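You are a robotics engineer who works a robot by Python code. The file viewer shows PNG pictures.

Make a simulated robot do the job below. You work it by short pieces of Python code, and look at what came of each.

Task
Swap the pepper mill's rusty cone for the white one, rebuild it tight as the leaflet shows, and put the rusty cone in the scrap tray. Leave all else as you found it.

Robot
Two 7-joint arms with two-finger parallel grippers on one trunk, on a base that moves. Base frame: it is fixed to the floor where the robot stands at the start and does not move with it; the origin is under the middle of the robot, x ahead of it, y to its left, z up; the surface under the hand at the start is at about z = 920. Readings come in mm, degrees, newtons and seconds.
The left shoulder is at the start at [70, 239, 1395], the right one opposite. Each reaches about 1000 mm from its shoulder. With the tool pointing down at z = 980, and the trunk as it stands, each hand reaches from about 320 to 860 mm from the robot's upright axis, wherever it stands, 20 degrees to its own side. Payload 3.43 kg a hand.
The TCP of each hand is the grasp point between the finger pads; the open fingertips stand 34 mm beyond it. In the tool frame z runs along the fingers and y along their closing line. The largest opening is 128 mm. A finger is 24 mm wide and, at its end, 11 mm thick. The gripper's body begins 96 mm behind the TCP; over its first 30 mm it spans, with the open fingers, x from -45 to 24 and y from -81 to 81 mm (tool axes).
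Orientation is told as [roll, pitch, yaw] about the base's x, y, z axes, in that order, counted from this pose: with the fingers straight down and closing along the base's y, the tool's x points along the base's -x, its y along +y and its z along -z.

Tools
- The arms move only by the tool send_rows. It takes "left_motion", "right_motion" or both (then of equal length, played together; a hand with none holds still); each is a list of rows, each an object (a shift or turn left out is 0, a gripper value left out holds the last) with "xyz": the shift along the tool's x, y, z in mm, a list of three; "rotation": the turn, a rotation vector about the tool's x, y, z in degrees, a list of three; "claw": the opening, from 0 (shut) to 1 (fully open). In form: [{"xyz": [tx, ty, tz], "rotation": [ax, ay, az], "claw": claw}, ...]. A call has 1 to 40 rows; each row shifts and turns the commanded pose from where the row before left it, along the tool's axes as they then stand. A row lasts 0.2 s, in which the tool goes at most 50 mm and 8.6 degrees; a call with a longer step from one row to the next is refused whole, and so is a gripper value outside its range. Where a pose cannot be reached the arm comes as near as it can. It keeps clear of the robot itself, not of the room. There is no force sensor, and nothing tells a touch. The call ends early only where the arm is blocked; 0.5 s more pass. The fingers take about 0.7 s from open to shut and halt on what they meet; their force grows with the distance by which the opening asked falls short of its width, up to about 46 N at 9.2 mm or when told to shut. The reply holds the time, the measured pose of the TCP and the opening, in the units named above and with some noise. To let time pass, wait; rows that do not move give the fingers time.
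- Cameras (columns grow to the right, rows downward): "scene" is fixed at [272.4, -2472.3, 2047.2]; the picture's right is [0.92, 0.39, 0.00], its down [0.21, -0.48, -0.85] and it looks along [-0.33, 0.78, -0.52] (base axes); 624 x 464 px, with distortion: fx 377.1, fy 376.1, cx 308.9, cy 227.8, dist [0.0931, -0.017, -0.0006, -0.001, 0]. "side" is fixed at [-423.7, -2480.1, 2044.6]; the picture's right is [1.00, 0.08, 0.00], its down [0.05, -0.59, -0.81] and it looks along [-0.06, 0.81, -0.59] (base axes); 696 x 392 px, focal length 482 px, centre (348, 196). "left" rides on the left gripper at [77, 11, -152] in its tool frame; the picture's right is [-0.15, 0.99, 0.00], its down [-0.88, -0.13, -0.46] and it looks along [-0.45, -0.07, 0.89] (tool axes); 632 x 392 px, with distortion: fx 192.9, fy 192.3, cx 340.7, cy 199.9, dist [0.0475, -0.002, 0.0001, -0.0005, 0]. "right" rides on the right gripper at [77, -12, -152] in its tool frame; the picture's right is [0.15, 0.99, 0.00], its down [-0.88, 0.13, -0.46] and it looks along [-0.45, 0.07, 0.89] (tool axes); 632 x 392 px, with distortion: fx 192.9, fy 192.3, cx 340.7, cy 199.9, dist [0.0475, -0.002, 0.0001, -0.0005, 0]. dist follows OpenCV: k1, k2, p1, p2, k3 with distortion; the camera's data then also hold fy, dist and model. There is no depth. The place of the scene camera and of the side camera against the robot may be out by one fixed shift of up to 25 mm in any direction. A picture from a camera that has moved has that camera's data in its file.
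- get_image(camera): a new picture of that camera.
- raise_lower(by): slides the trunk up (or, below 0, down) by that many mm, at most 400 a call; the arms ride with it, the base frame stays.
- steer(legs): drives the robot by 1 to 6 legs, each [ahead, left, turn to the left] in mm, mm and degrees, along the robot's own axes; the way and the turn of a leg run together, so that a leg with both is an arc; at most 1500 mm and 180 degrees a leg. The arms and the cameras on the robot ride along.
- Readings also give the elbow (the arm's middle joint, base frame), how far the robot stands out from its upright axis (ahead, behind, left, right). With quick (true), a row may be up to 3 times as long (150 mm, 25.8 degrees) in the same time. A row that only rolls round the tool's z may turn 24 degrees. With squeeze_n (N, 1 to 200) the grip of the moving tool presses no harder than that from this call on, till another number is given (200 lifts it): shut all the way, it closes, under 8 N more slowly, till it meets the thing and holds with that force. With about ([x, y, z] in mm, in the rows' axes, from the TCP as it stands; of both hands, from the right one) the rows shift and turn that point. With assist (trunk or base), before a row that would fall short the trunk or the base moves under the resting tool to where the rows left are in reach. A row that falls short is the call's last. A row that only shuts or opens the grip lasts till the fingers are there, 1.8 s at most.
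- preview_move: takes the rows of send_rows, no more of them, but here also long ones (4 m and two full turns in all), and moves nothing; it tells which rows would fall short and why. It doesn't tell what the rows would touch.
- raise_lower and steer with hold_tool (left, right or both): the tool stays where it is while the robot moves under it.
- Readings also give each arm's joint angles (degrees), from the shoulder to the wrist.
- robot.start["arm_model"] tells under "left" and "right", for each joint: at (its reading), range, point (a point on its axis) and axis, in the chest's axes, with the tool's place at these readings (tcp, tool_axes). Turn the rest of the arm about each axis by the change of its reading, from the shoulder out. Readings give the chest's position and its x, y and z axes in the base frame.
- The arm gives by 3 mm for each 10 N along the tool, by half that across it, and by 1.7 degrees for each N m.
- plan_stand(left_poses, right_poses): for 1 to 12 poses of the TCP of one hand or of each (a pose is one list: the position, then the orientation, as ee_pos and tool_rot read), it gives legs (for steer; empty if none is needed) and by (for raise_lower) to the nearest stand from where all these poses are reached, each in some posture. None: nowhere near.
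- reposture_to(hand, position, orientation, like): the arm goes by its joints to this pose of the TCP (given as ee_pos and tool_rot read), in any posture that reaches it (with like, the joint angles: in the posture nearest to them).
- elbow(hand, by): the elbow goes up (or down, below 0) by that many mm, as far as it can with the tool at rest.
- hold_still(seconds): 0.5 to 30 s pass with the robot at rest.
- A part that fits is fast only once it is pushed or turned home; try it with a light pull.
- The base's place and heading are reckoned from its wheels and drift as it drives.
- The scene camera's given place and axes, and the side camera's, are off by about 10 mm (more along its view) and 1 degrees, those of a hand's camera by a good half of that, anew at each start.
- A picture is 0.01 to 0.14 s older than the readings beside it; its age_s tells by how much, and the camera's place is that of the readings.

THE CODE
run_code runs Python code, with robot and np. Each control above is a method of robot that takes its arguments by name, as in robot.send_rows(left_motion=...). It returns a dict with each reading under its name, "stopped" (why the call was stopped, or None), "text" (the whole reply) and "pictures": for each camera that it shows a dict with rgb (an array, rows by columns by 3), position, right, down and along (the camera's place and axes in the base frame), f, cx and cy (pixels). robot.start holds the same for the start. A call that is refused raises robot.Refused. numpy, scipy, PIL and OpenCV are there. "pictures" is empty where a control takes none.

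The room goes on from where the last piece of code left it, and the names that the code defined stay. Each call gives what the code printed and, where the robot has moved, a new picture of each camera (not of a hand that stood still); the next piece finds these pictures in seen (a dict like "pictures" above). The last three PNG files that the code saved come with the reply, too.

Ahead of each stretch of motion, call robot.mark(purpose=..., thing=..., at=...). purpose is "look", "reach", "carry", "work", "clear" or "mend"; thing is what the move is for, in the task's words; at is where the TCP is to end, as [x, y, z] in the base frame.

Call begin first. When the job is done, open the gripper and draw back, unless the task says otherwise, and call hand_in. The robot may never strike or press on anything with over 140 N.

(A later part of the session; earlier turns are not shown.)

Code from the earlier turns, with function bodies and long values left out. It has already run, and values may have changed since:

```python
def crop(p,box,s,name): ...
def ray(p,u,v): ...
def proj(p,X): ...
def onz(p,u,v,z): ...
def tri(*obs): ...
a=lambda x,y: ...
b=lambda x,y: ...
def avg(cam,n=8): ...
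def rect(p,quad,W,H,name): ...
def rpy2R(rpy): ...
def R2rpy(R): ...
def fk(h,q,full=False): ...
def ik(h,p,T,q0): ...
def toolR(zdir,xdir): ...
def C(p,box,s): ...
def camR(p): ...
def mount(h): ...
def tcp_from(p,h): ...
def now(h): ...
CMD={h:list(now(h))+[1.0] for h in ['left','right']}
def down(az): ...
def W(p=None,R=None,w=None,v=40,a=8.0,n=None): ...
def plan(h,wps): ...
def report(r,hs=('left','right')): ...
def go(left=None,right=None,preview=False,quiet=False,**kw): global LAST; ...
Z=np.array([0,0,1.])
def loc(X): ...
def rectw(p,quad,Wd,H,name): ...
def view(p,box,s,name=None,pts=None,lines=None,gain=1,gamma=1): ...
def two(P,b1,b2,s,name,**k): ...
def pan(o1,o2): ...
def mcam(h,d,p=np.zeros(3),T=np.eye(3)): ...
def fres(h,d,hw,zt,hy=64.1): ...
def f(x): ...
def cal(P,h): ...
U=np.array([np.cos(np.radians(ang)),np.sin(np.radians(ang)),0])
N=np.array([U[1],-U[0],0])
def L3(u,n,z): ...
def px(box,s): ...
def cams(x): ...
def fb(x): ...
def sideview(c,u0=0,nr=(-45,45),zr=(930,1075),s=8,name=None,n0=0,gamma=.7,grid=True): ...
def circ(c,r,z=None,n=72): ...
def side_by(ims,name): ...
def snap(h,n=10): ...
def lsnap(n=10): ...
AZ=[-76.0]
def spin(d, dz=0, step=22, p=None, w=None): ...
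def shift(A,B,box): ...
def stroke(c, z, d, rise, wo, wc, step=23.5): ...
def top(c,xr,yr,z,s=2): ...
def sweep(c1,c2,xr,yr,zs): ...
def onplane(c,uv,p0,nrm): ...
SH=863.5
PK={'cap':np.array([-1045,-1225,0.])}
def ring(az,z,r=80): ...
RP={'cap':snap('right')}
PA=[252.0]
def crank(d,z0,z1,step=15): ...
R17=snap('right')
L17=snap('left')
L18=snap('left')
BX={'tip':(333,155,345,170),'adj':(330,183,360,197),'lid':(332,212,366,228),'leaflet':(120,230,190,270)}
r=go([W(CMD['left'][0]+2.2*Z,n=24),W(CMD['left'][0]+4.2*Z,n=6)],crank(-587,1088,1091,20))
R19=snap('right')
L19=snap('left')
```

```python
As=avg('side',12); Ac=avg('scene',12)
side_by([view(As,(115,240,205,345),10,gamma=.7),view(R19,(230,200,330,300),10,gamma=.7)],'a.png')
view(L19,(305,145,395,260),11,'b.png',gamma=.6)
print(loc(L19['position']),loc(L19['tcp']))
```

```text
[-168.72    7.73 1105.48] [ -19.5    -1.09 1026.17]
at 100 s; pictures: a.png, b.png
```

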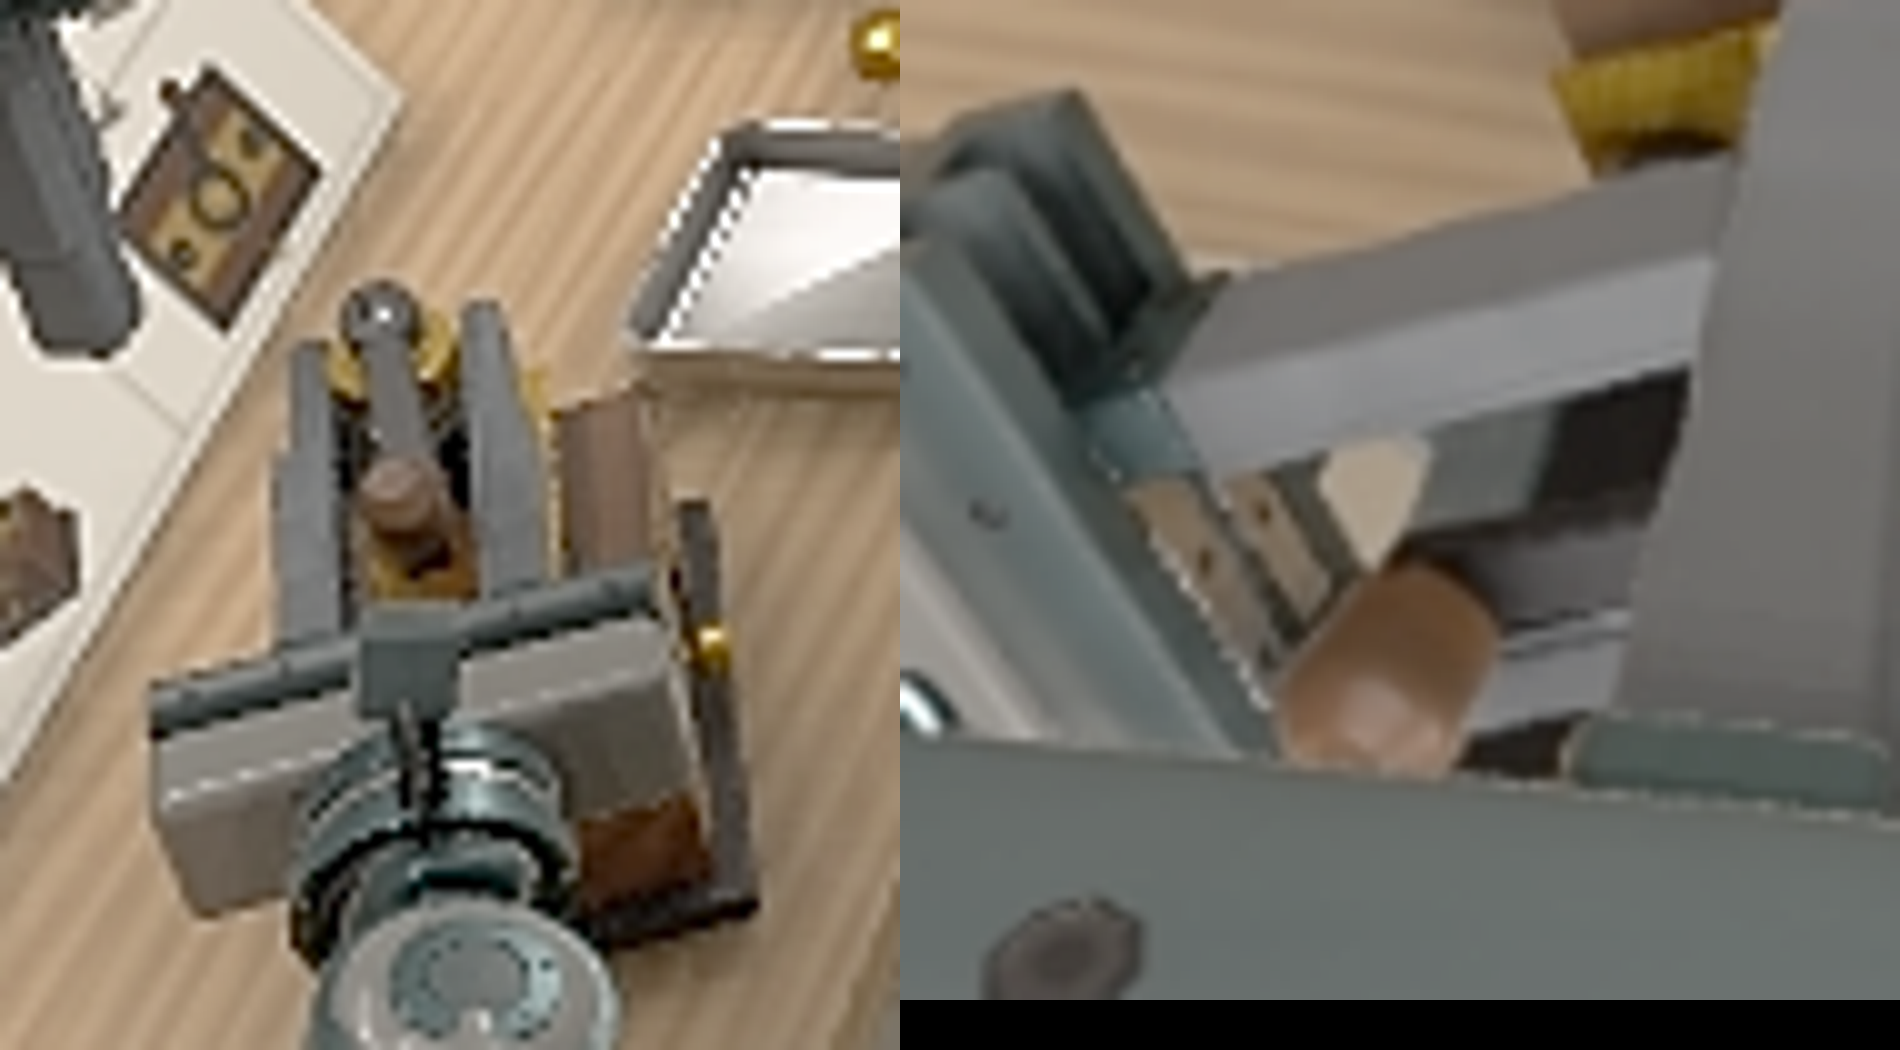

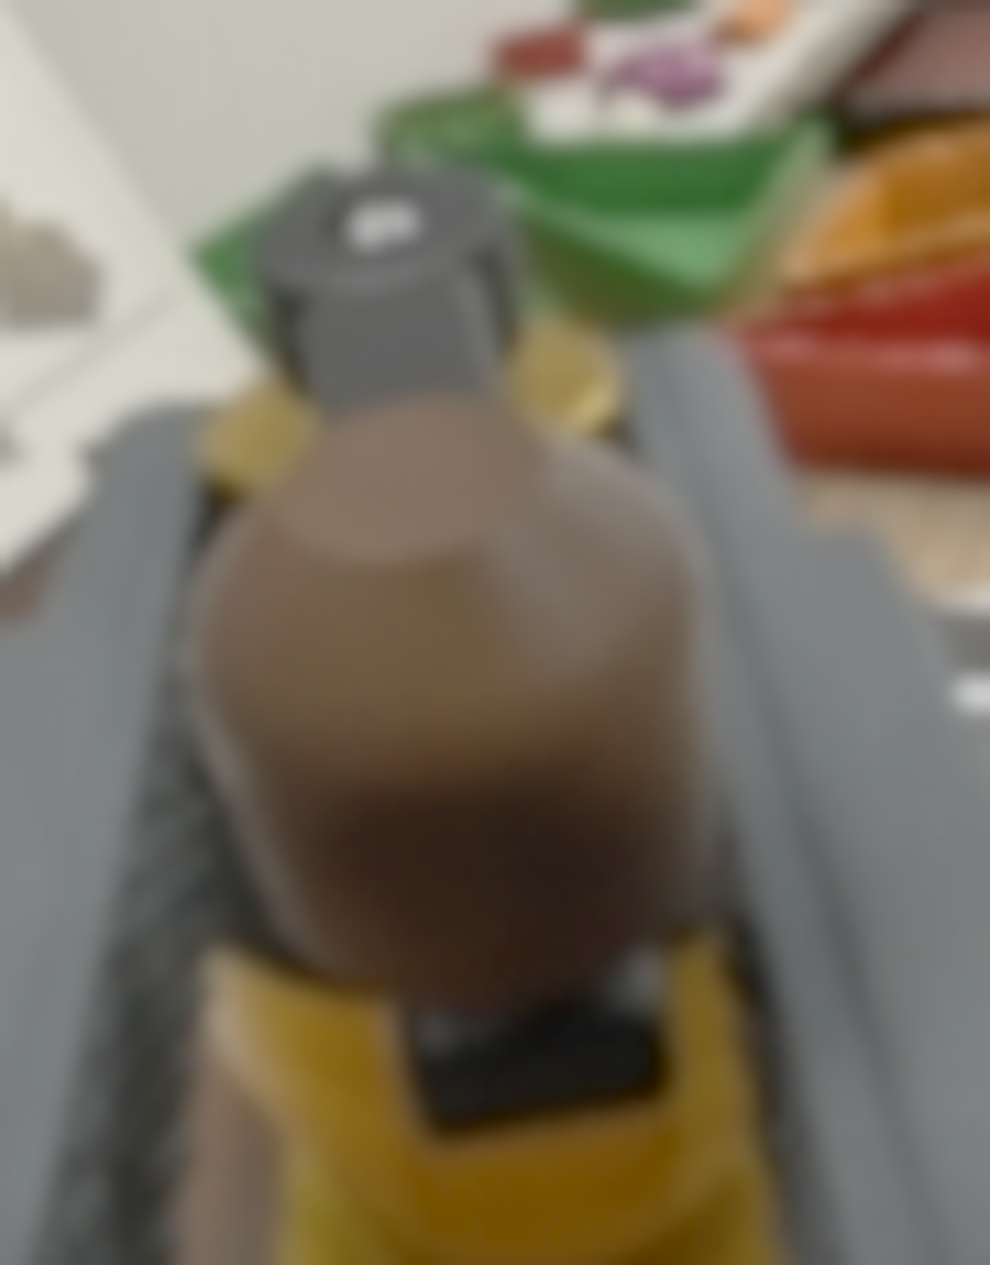

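```python
lb=px((305,145),11); ra=lambda x,y:np.array([230+(x-900)/10-.5,200+y/10-.5])
X,e=tri((L19,*lb(407,478)),(R19,*ra(1365,745))); print('knobtop',loc(X),e); KT=X
print('hubtop',loc(onplane(L19,lb(385,232),L3(0,0,0),U)),'studtip',loc(onplane(L19,lb(382,220),L3(0,0,0),U)))
for u0 in(-84,-88,-92): print('arm end',loc(onplane(L19,lb(410,1045),L3(u0,0,0),U)),loc(onplane(L19,lb(668,1010),L3(u0,0,0),U)),loc(onplane(L19,lb(550,1120),L3(u0,0,0),U)))
print('knob base',loc(onplane(R19,ra(1435,600),L3(0,loc(KT)[1],0),N)))
print('arm',[loc(onplane(R19,ra(*q),L3(0,loc(KT)[1]-6.5,0),N)) for q in[(1420,550),(1650,490),(1460,570),(1645,520)]])
o=rectw(R19,[L3(-130,-1,1090),L3(0,-1,1090),L3(0,-1,1000),L3(-130,-1,1000)],1040,720,'a.png')
```

```text
knobtop [ -83.13    2.46 1068.6 ] [0.1, 0.1]
hubtop [  -0.     -1.24 1054.9 ] studtip [  -0.     -1.34 1055.93]
arm end [ -84.     -1.48 1038.39] [ -84.     11.46 1038.83] [ -84.      4.93 1032.69]
arm end [ -88.     -1.05 1041.56] [ -88.     11.28 1041.97] [ -88.      5.06 1036.13]
arm end [ -92.     -0.61 1044.72] [ -92.     11.11 1045.12] [ -92.      5.19 1039.56]
knob base [ -80.91    2.46 1045.55]
arm [array([ -80.89,   -4.04, 1043.02]), array([ -49.11,   -4.04, 1042.  ]), array([ -73.65,   -4.04, 1048.85]), array([ -48.76,   -4.04, 1047.66])]
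at 100 s; pictures: a.png
```

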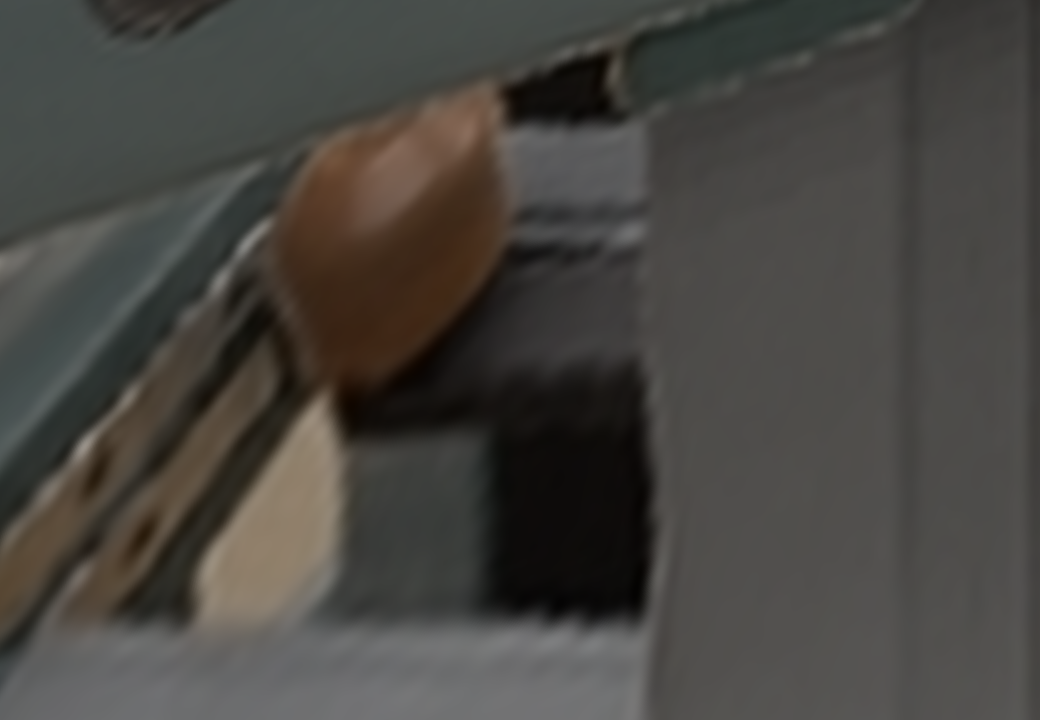

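```python
def model_lines():
    rc=lambda a,b,z:np.array([L3(a,b,z),L3(a,-b,z),L3(-a,-b,z),L3(-a,b,z),L3(a,b,z)])
    dens=lambda P:np.concatenate([np.linspace(P[i],P[i+1],8) for i in range(len(P)-1)])
    return [dens(rc(74.5,48.8,933.3)),dens(rc(83.5,58,872.4)),circ(L3(-58,0,967),12.8),circ(L3(58,0,967),12.8)]
view(R19,(280,140,400,230),8,'b.png',lines=model_lines())
armd=np.array([-83.1+0.0,2.46+1.24,0]); armd=(armd[0]*U+armd[1]*N); armd/=np.linalg.norm(armd)
tl=np.radians(9.6); nrm=Z*np.cos(tl)+armd*np.sin(tl)
RC=toolR(-nrm,-armd); HC=L3(0,-1.24,1054.9)-5.2*nrm
robot.mark(purpose="mend",thing="crank",at=(HC+28*nrm).round().tolist())
r=go(None,[W(ring(190,1112,60),down(165),w=12,a=8.5),W(HC+54*nrm,RC,w=38,a=8)])
R20=snap('right'); L20=snap('left')
side_by([view(R20,(280,100,400,280),6,pts=[HC+5.2*nrm,KT]),view(L20,(290,100,400,280),6,gamma=.6)],'a.png')
```

```text
t 102.9 stopped None {"right joints allow a turn about the tool's z of": [200.0, -140.0]} 
right cam-tcp [-1044.27 -1555.01  1100.57] read [-1044.6, -1554.8, 1100.9] err [ 1.42 -0.49 -2.44] rot [0.08 0.27 0.02] w 37.7 q [93.0, 28.0, -103.6, 119.4, 81.7, -86.9, -24.6]
at 103 s; pictures: scene, right, left, side, b.png, a.png
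```

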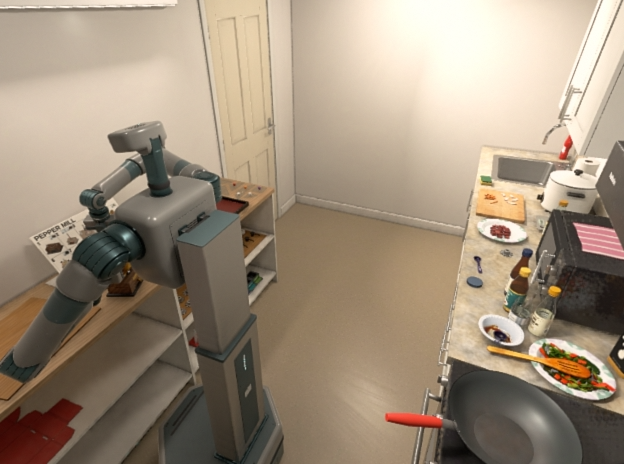

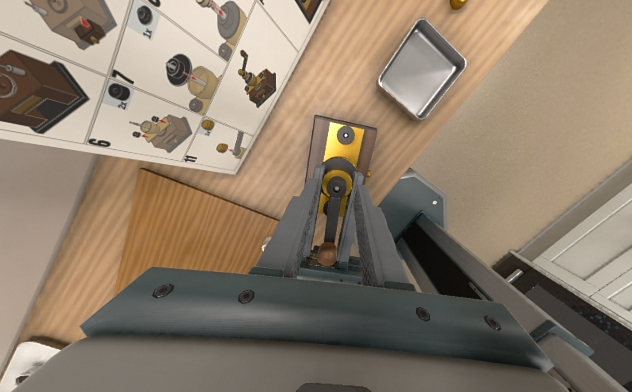

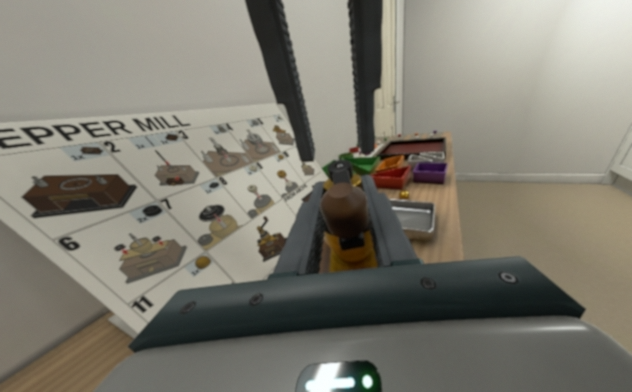

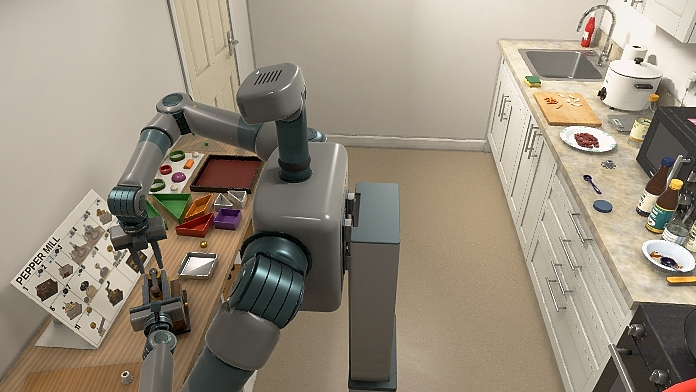

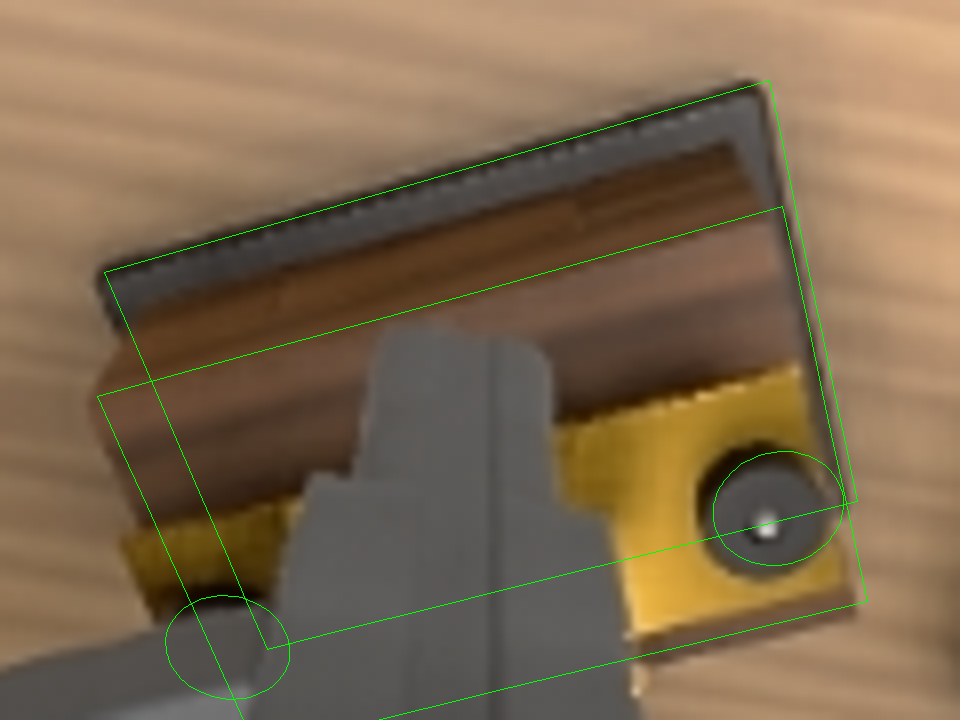

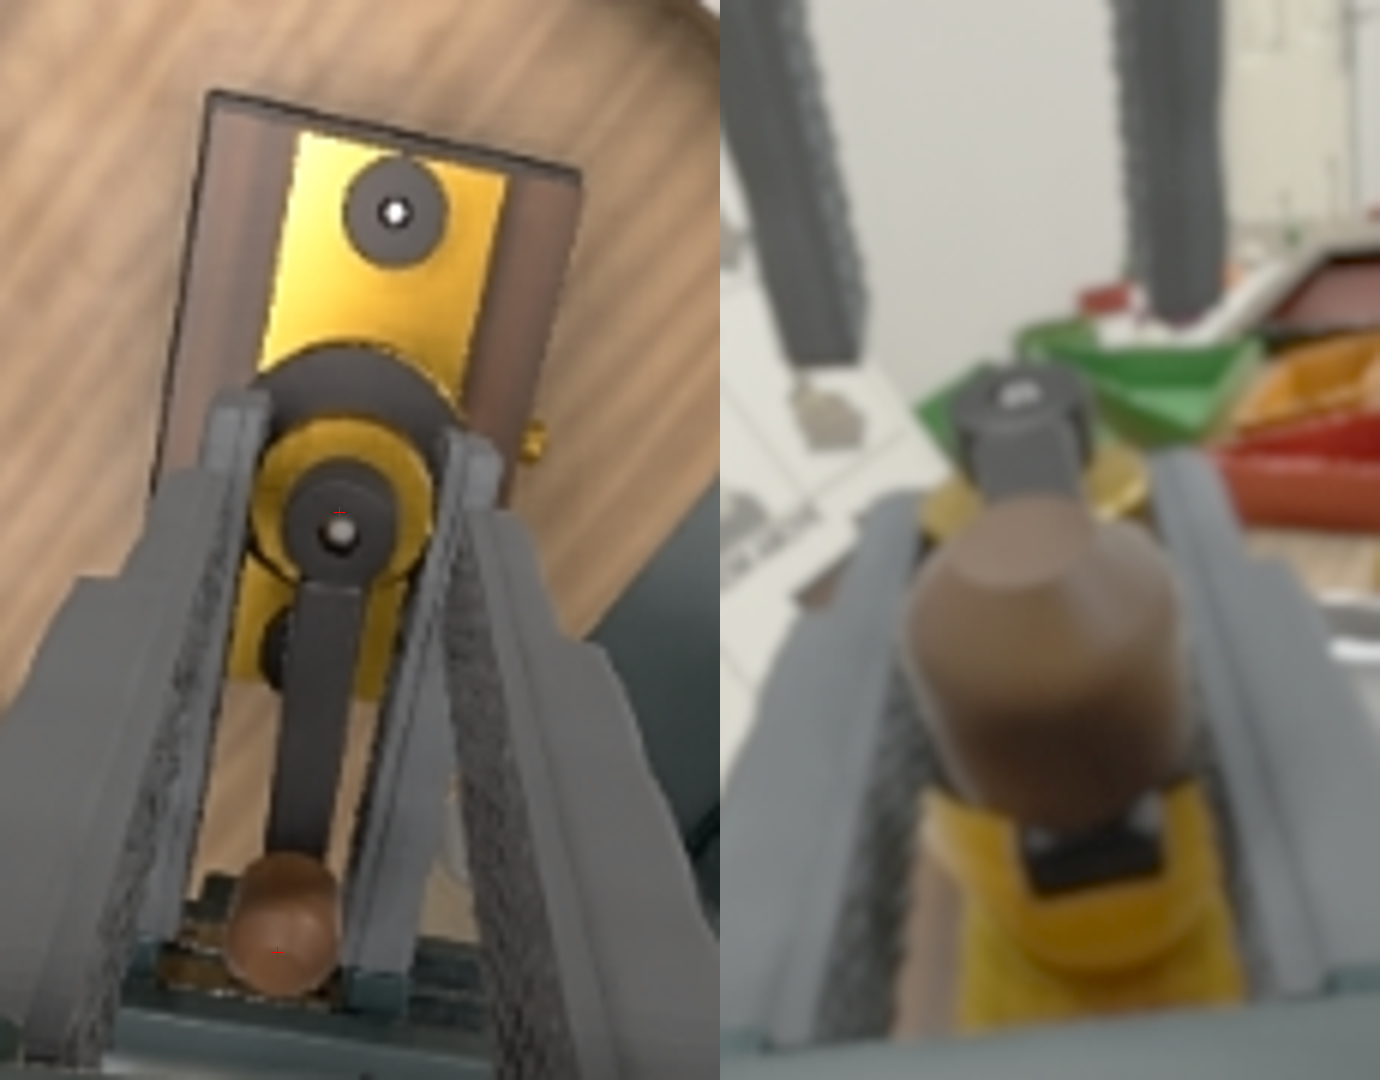

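```python
ra=px((280,100),6); lb=px((290,100),6)
HT,e=tri((R20,*ra(341,531)),(L20,*lb(299,403))); print(loc(HT),e)
KT,e=tri((R20,*ra(283,958)),(L20,*lb(288,545))); print(loc(KT),e)
v=KT-HT; print('tilt',np.degrees(np.arctan2(27,79.4)-np.arctan2(v[2],np.hypot(*v[:2]))),np.linalg.norm(v),np.hypot(27,79.4))
print(R20['T'].T@(HT-R20['tcp']),R20['T'].T@(KT-R20['tcp']))
```

```text
[  -3.23   -0.88 1055.3 ] [0.6, 0.6]
[ -84.26    2.09 1068.64] [1.7, 1.7]
tilt 9.443617539641789 82.17562292184252 83.86512982163684
[-1.99 -0.55 45.76] [-79.62  -1.27  18.83]
at 103 s; pictures: none, as the robot has not moved
```

```python
g=CMD['right'][0]+R20['T']@np.array([-2,-.55,23]); hc=g-28*nrm
aa=np.degrees(np.arctan2(-armd[1],-armd[0])); print(aa)
robot.mark(purpose="mend",thing="crank",at=(hc+Z*58).round().tolist())
r=go(None,[W(g,w=30,v=10),W(w=8),W(n=1),W(hc+Z*30,down(aa),a=3.3),W(hc+Z*42,v=5),W(hc+Z*58,v=10)]); AZ[0]=aa
R21=snap('right'); L21=snap('left')
side_by([view(R21,(290,100,390,290),6,gamma=.8),view(L21,(290,80,400,270),6,gamma=.6)],'a.png')
```

```text
117.8493918344602
t 106.5 stopped None {"right joints allow a turn about the tool's z of": [200.0, -140.0]} 
right cam-tcp [-1048.48 -1549.72  1106.47] read [-1048.5, -1548.5, 1107.5] err [ 0.86 -0.75 -3.94] rot [ 0.01  0.02 -0.05] w 20.8 q [91.1, 33.9, -99.6, 117.9, 86.4, -81.5, -32.5]
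at 107 s; pictures: scene, right, left, side, a.png
```

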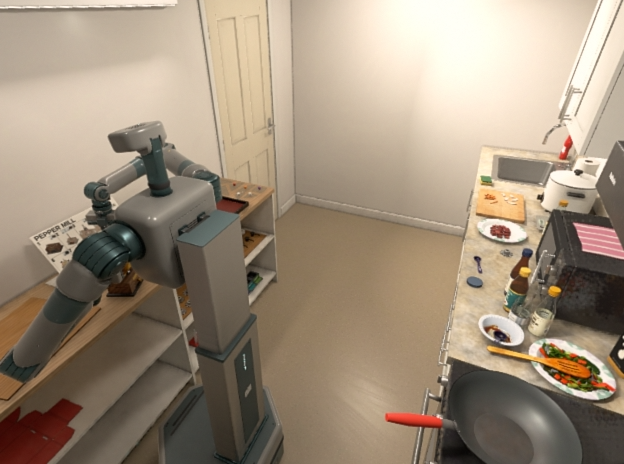

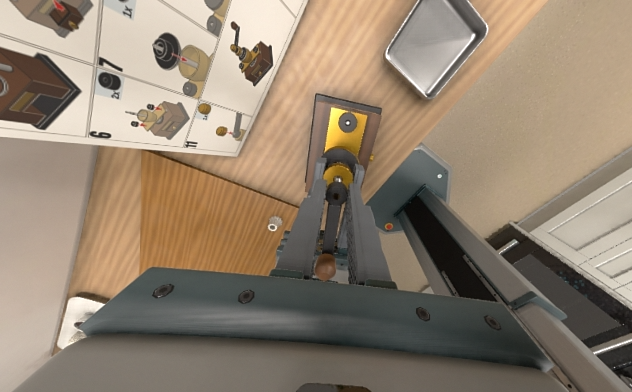

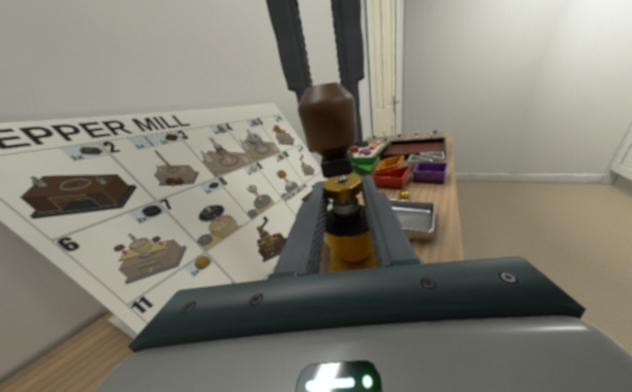

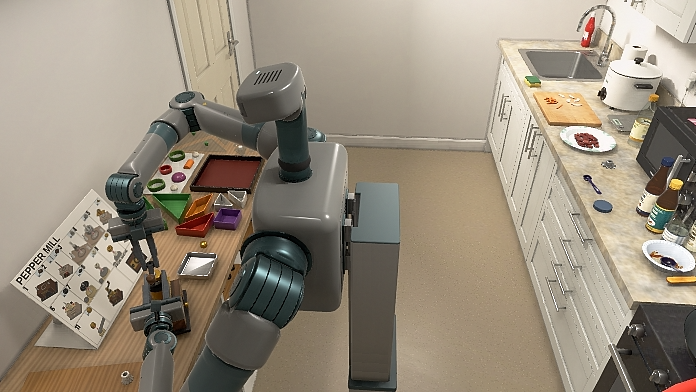

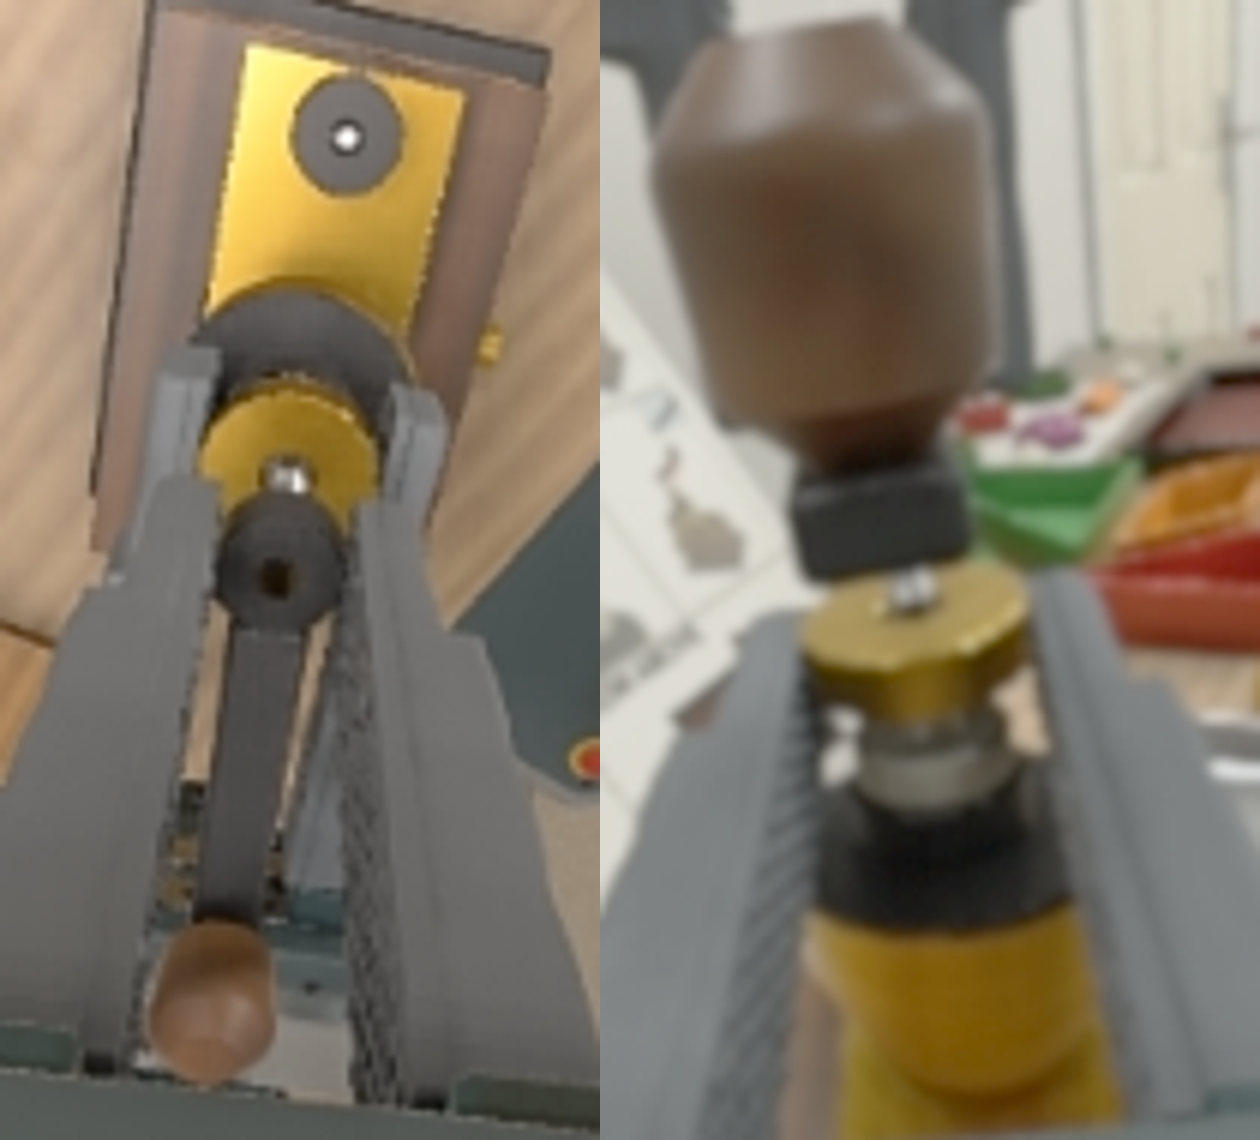

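```python
ra=px((290,100),6); lb=px((290,80),6)
KT,e=tri((R21,*ra(207,1053)),(L21,*lb(205,30))); print(R21['T'].T@(KT-R21['tcp']),e)
def intool(c,uv,z): return c['T'].T@(onplane(c,uv,c['tcp']+c['T'][:,2]*z,c['T'][:,2])-c['tcp'])
print(intool(R21,ra(279,577),22.8))
def sync(h,c,k=1.0):
    CMD[h][0]=CMD[h][0]+k*(c['tcp']-CMD[h][0])
sync('right',R21,.8)
PK['crank']=pk=np.array([-1150,-1235,0.])
robot.mark(purpose="carry",thing="crank",at=[-1150,-1235,898])
rw=[W([-1075,-1460,1115],down(108),v=35),W([-1125,-1300,1040],down(94),v=48),W(pk+Z*945,down(90),v=42),W(pk+Z*906,v=16),W(pk+Z*898.5,v=4)]; AZ[0]=90
r=go([W(n=4),W(CMD['left'][0]+4*Z,n=4)],rw)
R22=snap('right'); L22=snap('left')
side_by([view(R22,(290,130,390,290),6,gamma=.8),view(L22,(290,120,400,270),7,gamma=.6)],'a.png')
```

```text
[-77.65  -0.77  -5.22] [0.2, 0.2]
[-0.04 -0.12 22.8 ]
t 110.7 stopped None {"left joints allow a turn about the tool's z of": [310.0, -120.0], "right joints allow a turn about the tool's z of": [230.0, -110.0]} 
left cam-tcp [-1041.3  -1565.5   1031.19] read [-1042.0, -1564.0, 1031.8] err [ 1.27 -1.54  3.29] rot [-0.03 -0.04  0.13] w 35.1 q [33.9, 29.6, -77.7, 107.2, 105.9, 8.3, 113.4]
right cam-tcp [-1150.66 -1235.86   898.27] read [-1151.2, -1235.7, 899.3] err [-0.66 -0.86 -0.23] rot [-0.27 -0.02  0.28] w 20.8 q [72.9, 52.9, -104.2, 80.8, 83.5, -60.9, -58.2]
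at 111 s; pictures: scene, right, left, side, a.png
```

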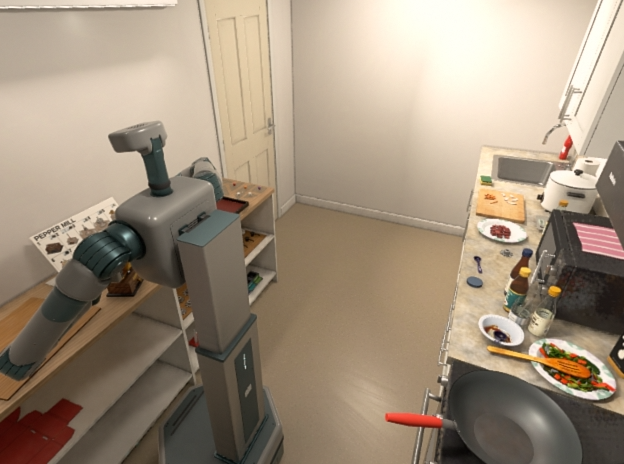

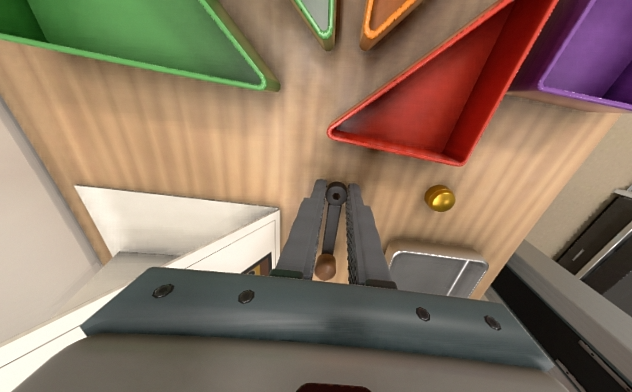

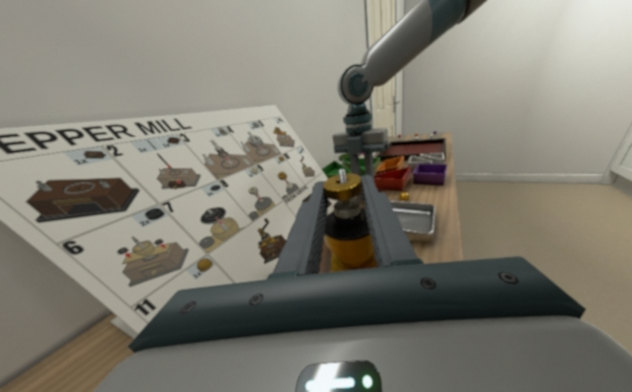

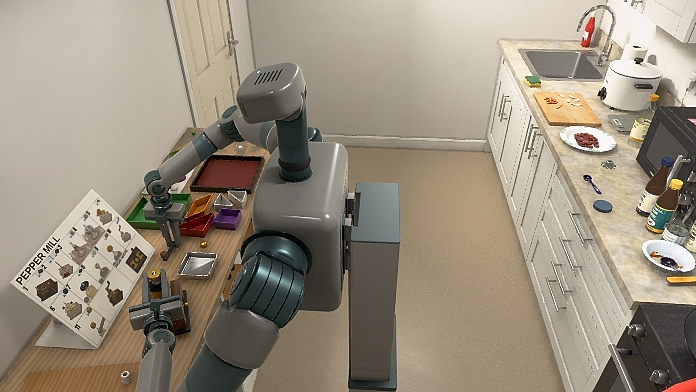

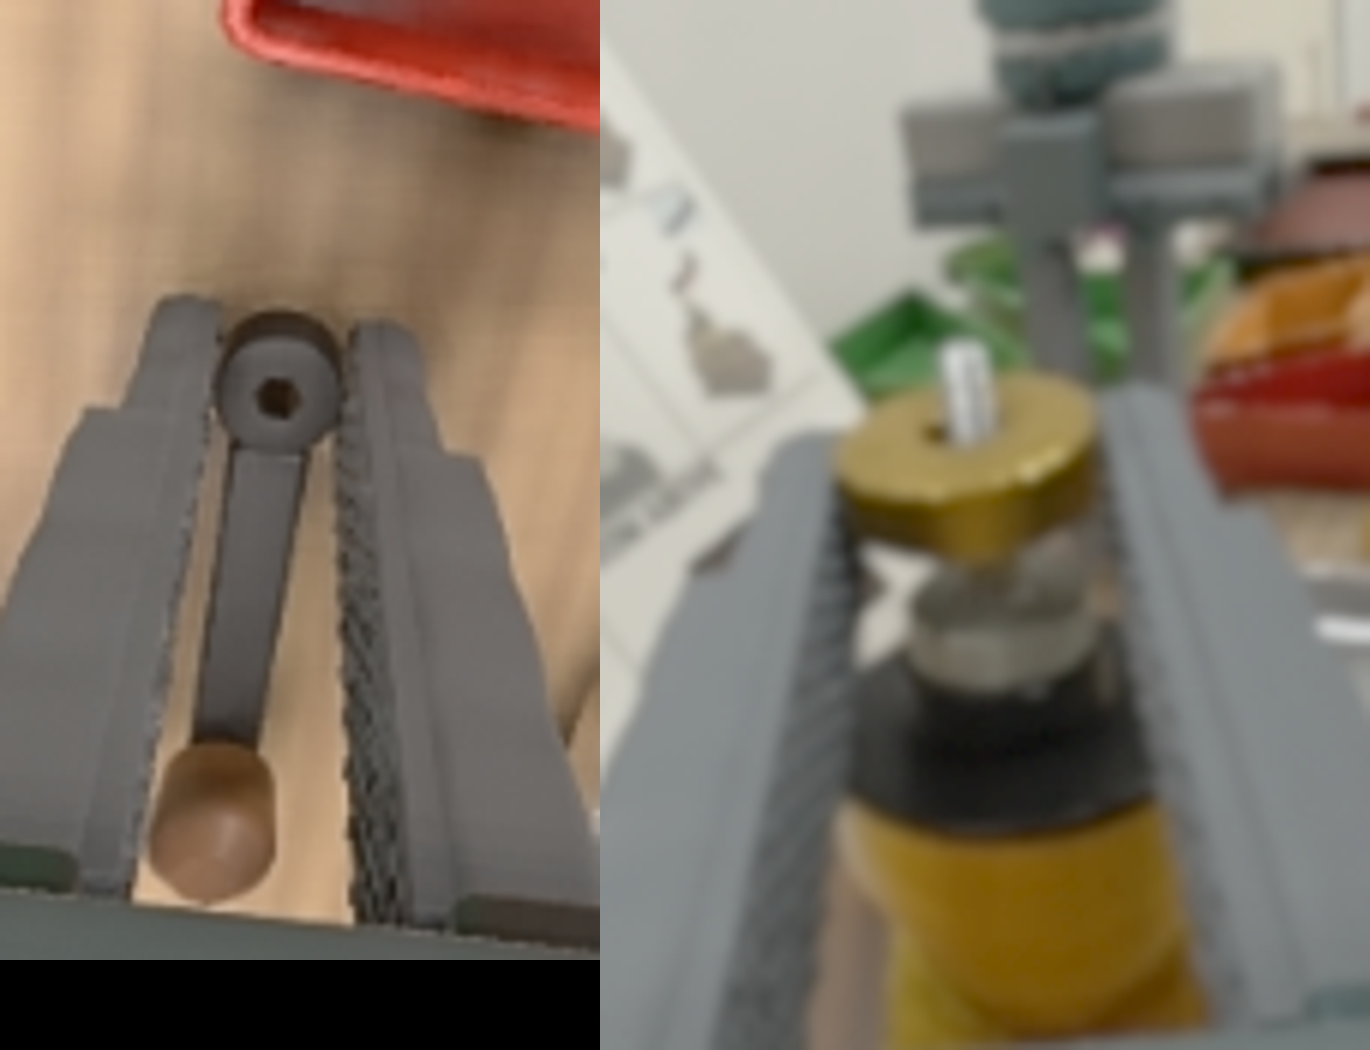

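```python
robot.mark(purpose="clear",thing="crank",at=[-1150,-1235,960])
r=go(None,[W(w=38),W(pk+Z*955,v=28)],quiet=True)
RP['crank']=snap('right')
robot.mark(purpose="reach",thing="adjusting nut",at=L3(-1,-1.3,1100).round().tolist())
r=go(None,[W([-1095,-1400,1110],down(58),w=48,v=45),W(L3(-1,-1.3,1112),down(25.3),v=40),W(L3(-1,-1.3,1100),v=8)]); AZ[0]=25.3
R23=snap('right'); L23=snap('left')
side_by([view(R23,(290,110,400,240),7,gamma=.8),view(L23,(290,120,400,250),7,gamma=.6)],'a.png')
view(RP['crank'],(290,120,390,260),6,'b.png',lines=[circ(pk,10.5,SH+10.5)]);
```

```text
t 115.9 stopped None {"right joints allow a turn about the tool's z of": [110.0, -230.0]} 
right cam-tcp [-1049.23 -1548.67  1100.28] read [-1050.6, -1549.1, 1100.3] err [-0.11 -0.42  0.28] rot [-0.17 -0.04  0.2 ] w 47.9 q [89.2, 34.1, -98.4, 117.5, 85.2, -82.3, 59.5]
at 116 s; pictures: scene, right, left, side, a.png, b.png
```

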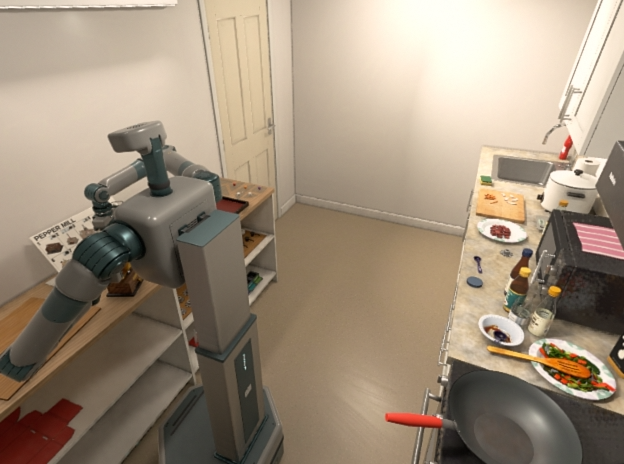

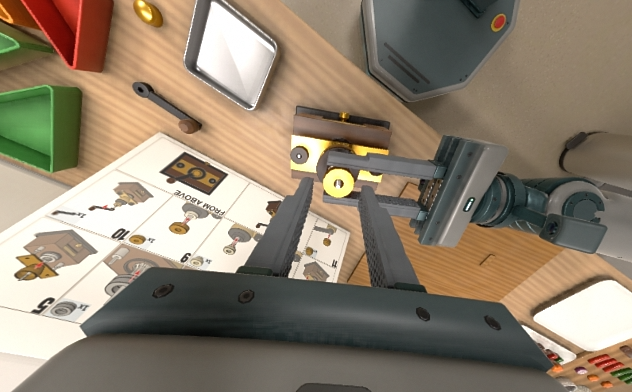

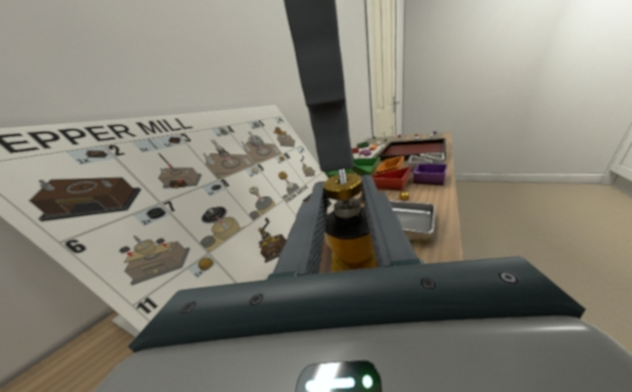

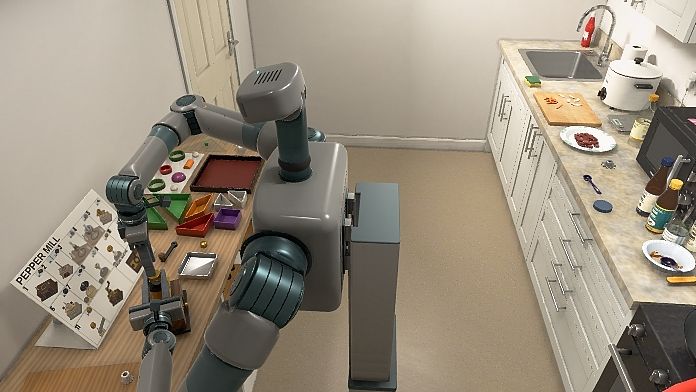

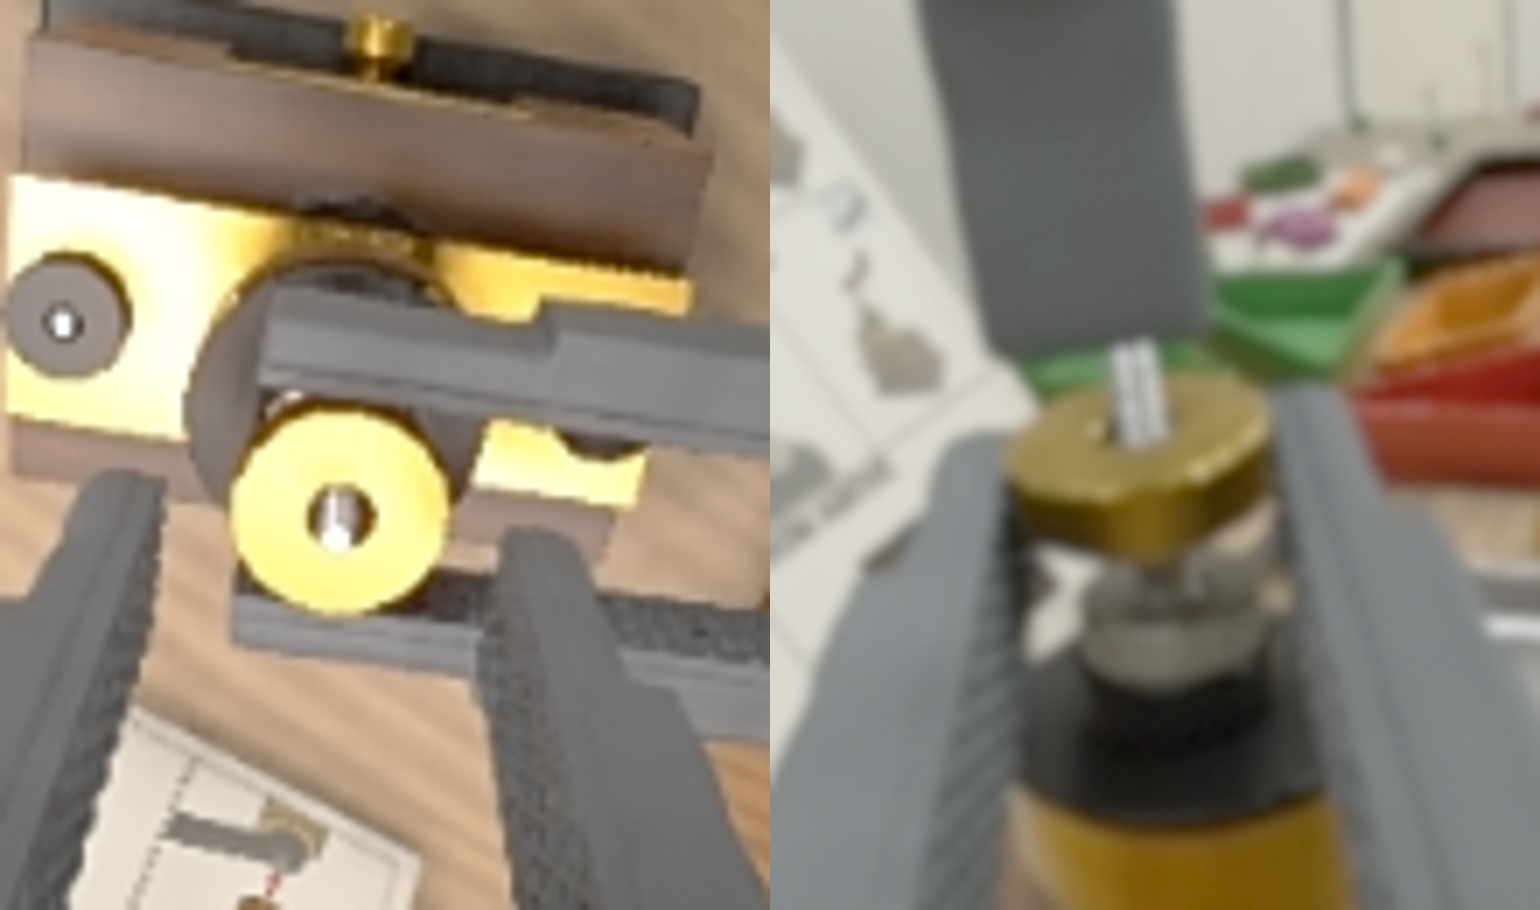

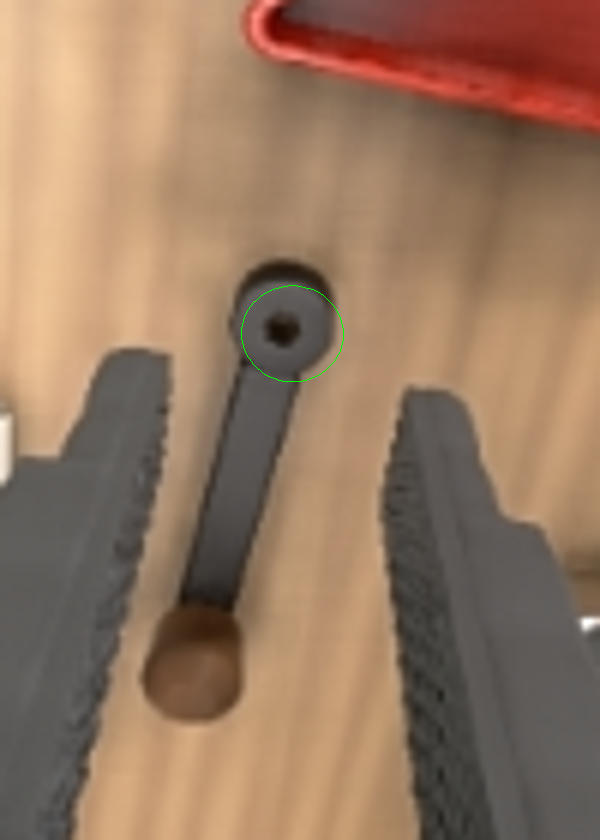

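```python
ra=px((290,110),7); lb=px((290,120),7)
NT,e=tri((R23,*ra(340,511)),(L23,*lb(369,436))); print(loc(NT),e); d=R23['T'].T@(NT-R23['tcp']); print(d)
ST,e=tri((R23,*ra(337,538)),(L23,*lb(364,345))); print('tip',loc(ST),e)
print('studR',loc(onz(R23,*ra(63,322),968.4)))
```

```text
[  -2.83   -1.15 1045.13] [0.3, 0.3]
[ 1.17  1.44 55.17]
tip [  -2.4    -0.3  1057.57] [0.5, 0.5]
studR [ 55.75   0.25 968.4 ]
at 116 s; pictures: none, as the robot has not moved
```

```python
g=CMD['right'][0]+R23['T']@np.array([1.2,1.4,31.7])
robot.mark(purpose="reach",thing="adjusting nut",at=g.round().tolist())
r=go(None,[W(g,w=44,v=11),W(w=18),W(n=1)],quiet=True); print(r['right_gripper_width'])
sync('left',L23,.8)
PK['adj']=pk=np.array([-985,-1225,0.])
robot.mark(purpose="carry",thing="adjusting nut",at=[-985,-1225,898])
r=go([W(w=56),W(n=1),W(CMD['left'][0]-25*U,w=100,n=2)],[W(n=2),W(g+8*Z,v=4),W(g+36*Z,v=14)])
R24=snap('right'); L24=snap('left')
side_by([view(R24,(280,110,400,240),7,gamma=.8),view(L24,(290,100,400,230),7,gamma=.6)],'a.png')
```

```text
35.2
t 120.4 stopped None {"left joints allow a turn about the tool's z of": [310.0, -120.0], "right joints allow a turn about the tool's z of": [110.0, -230.0]} 
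left cam-tcp [-1030.39 -1587.78  1032.37] read [-1030.0, -1588.8, 1031.6] err [-0.09  0.4   1.64] rot [ 0.11 -0.14  0.09] w 100.6 q [29.9, 32.2, -73.6, 109.7, 103.0, 5.3, 114.6]
right cam-tcp [-1046.14 -1549.25  1104.05] read [-1047.4, -1548.9, 1103.8] err [ 1.27 -0.16 -0.26] rot [-0.18 -0.26  0.24] w 35.2 q [89.7, 34.1, -98.5, 118.0, 85.7, -82.3, 59.9]
at 120 s; pictures: scene, right, left, side, a.png
```

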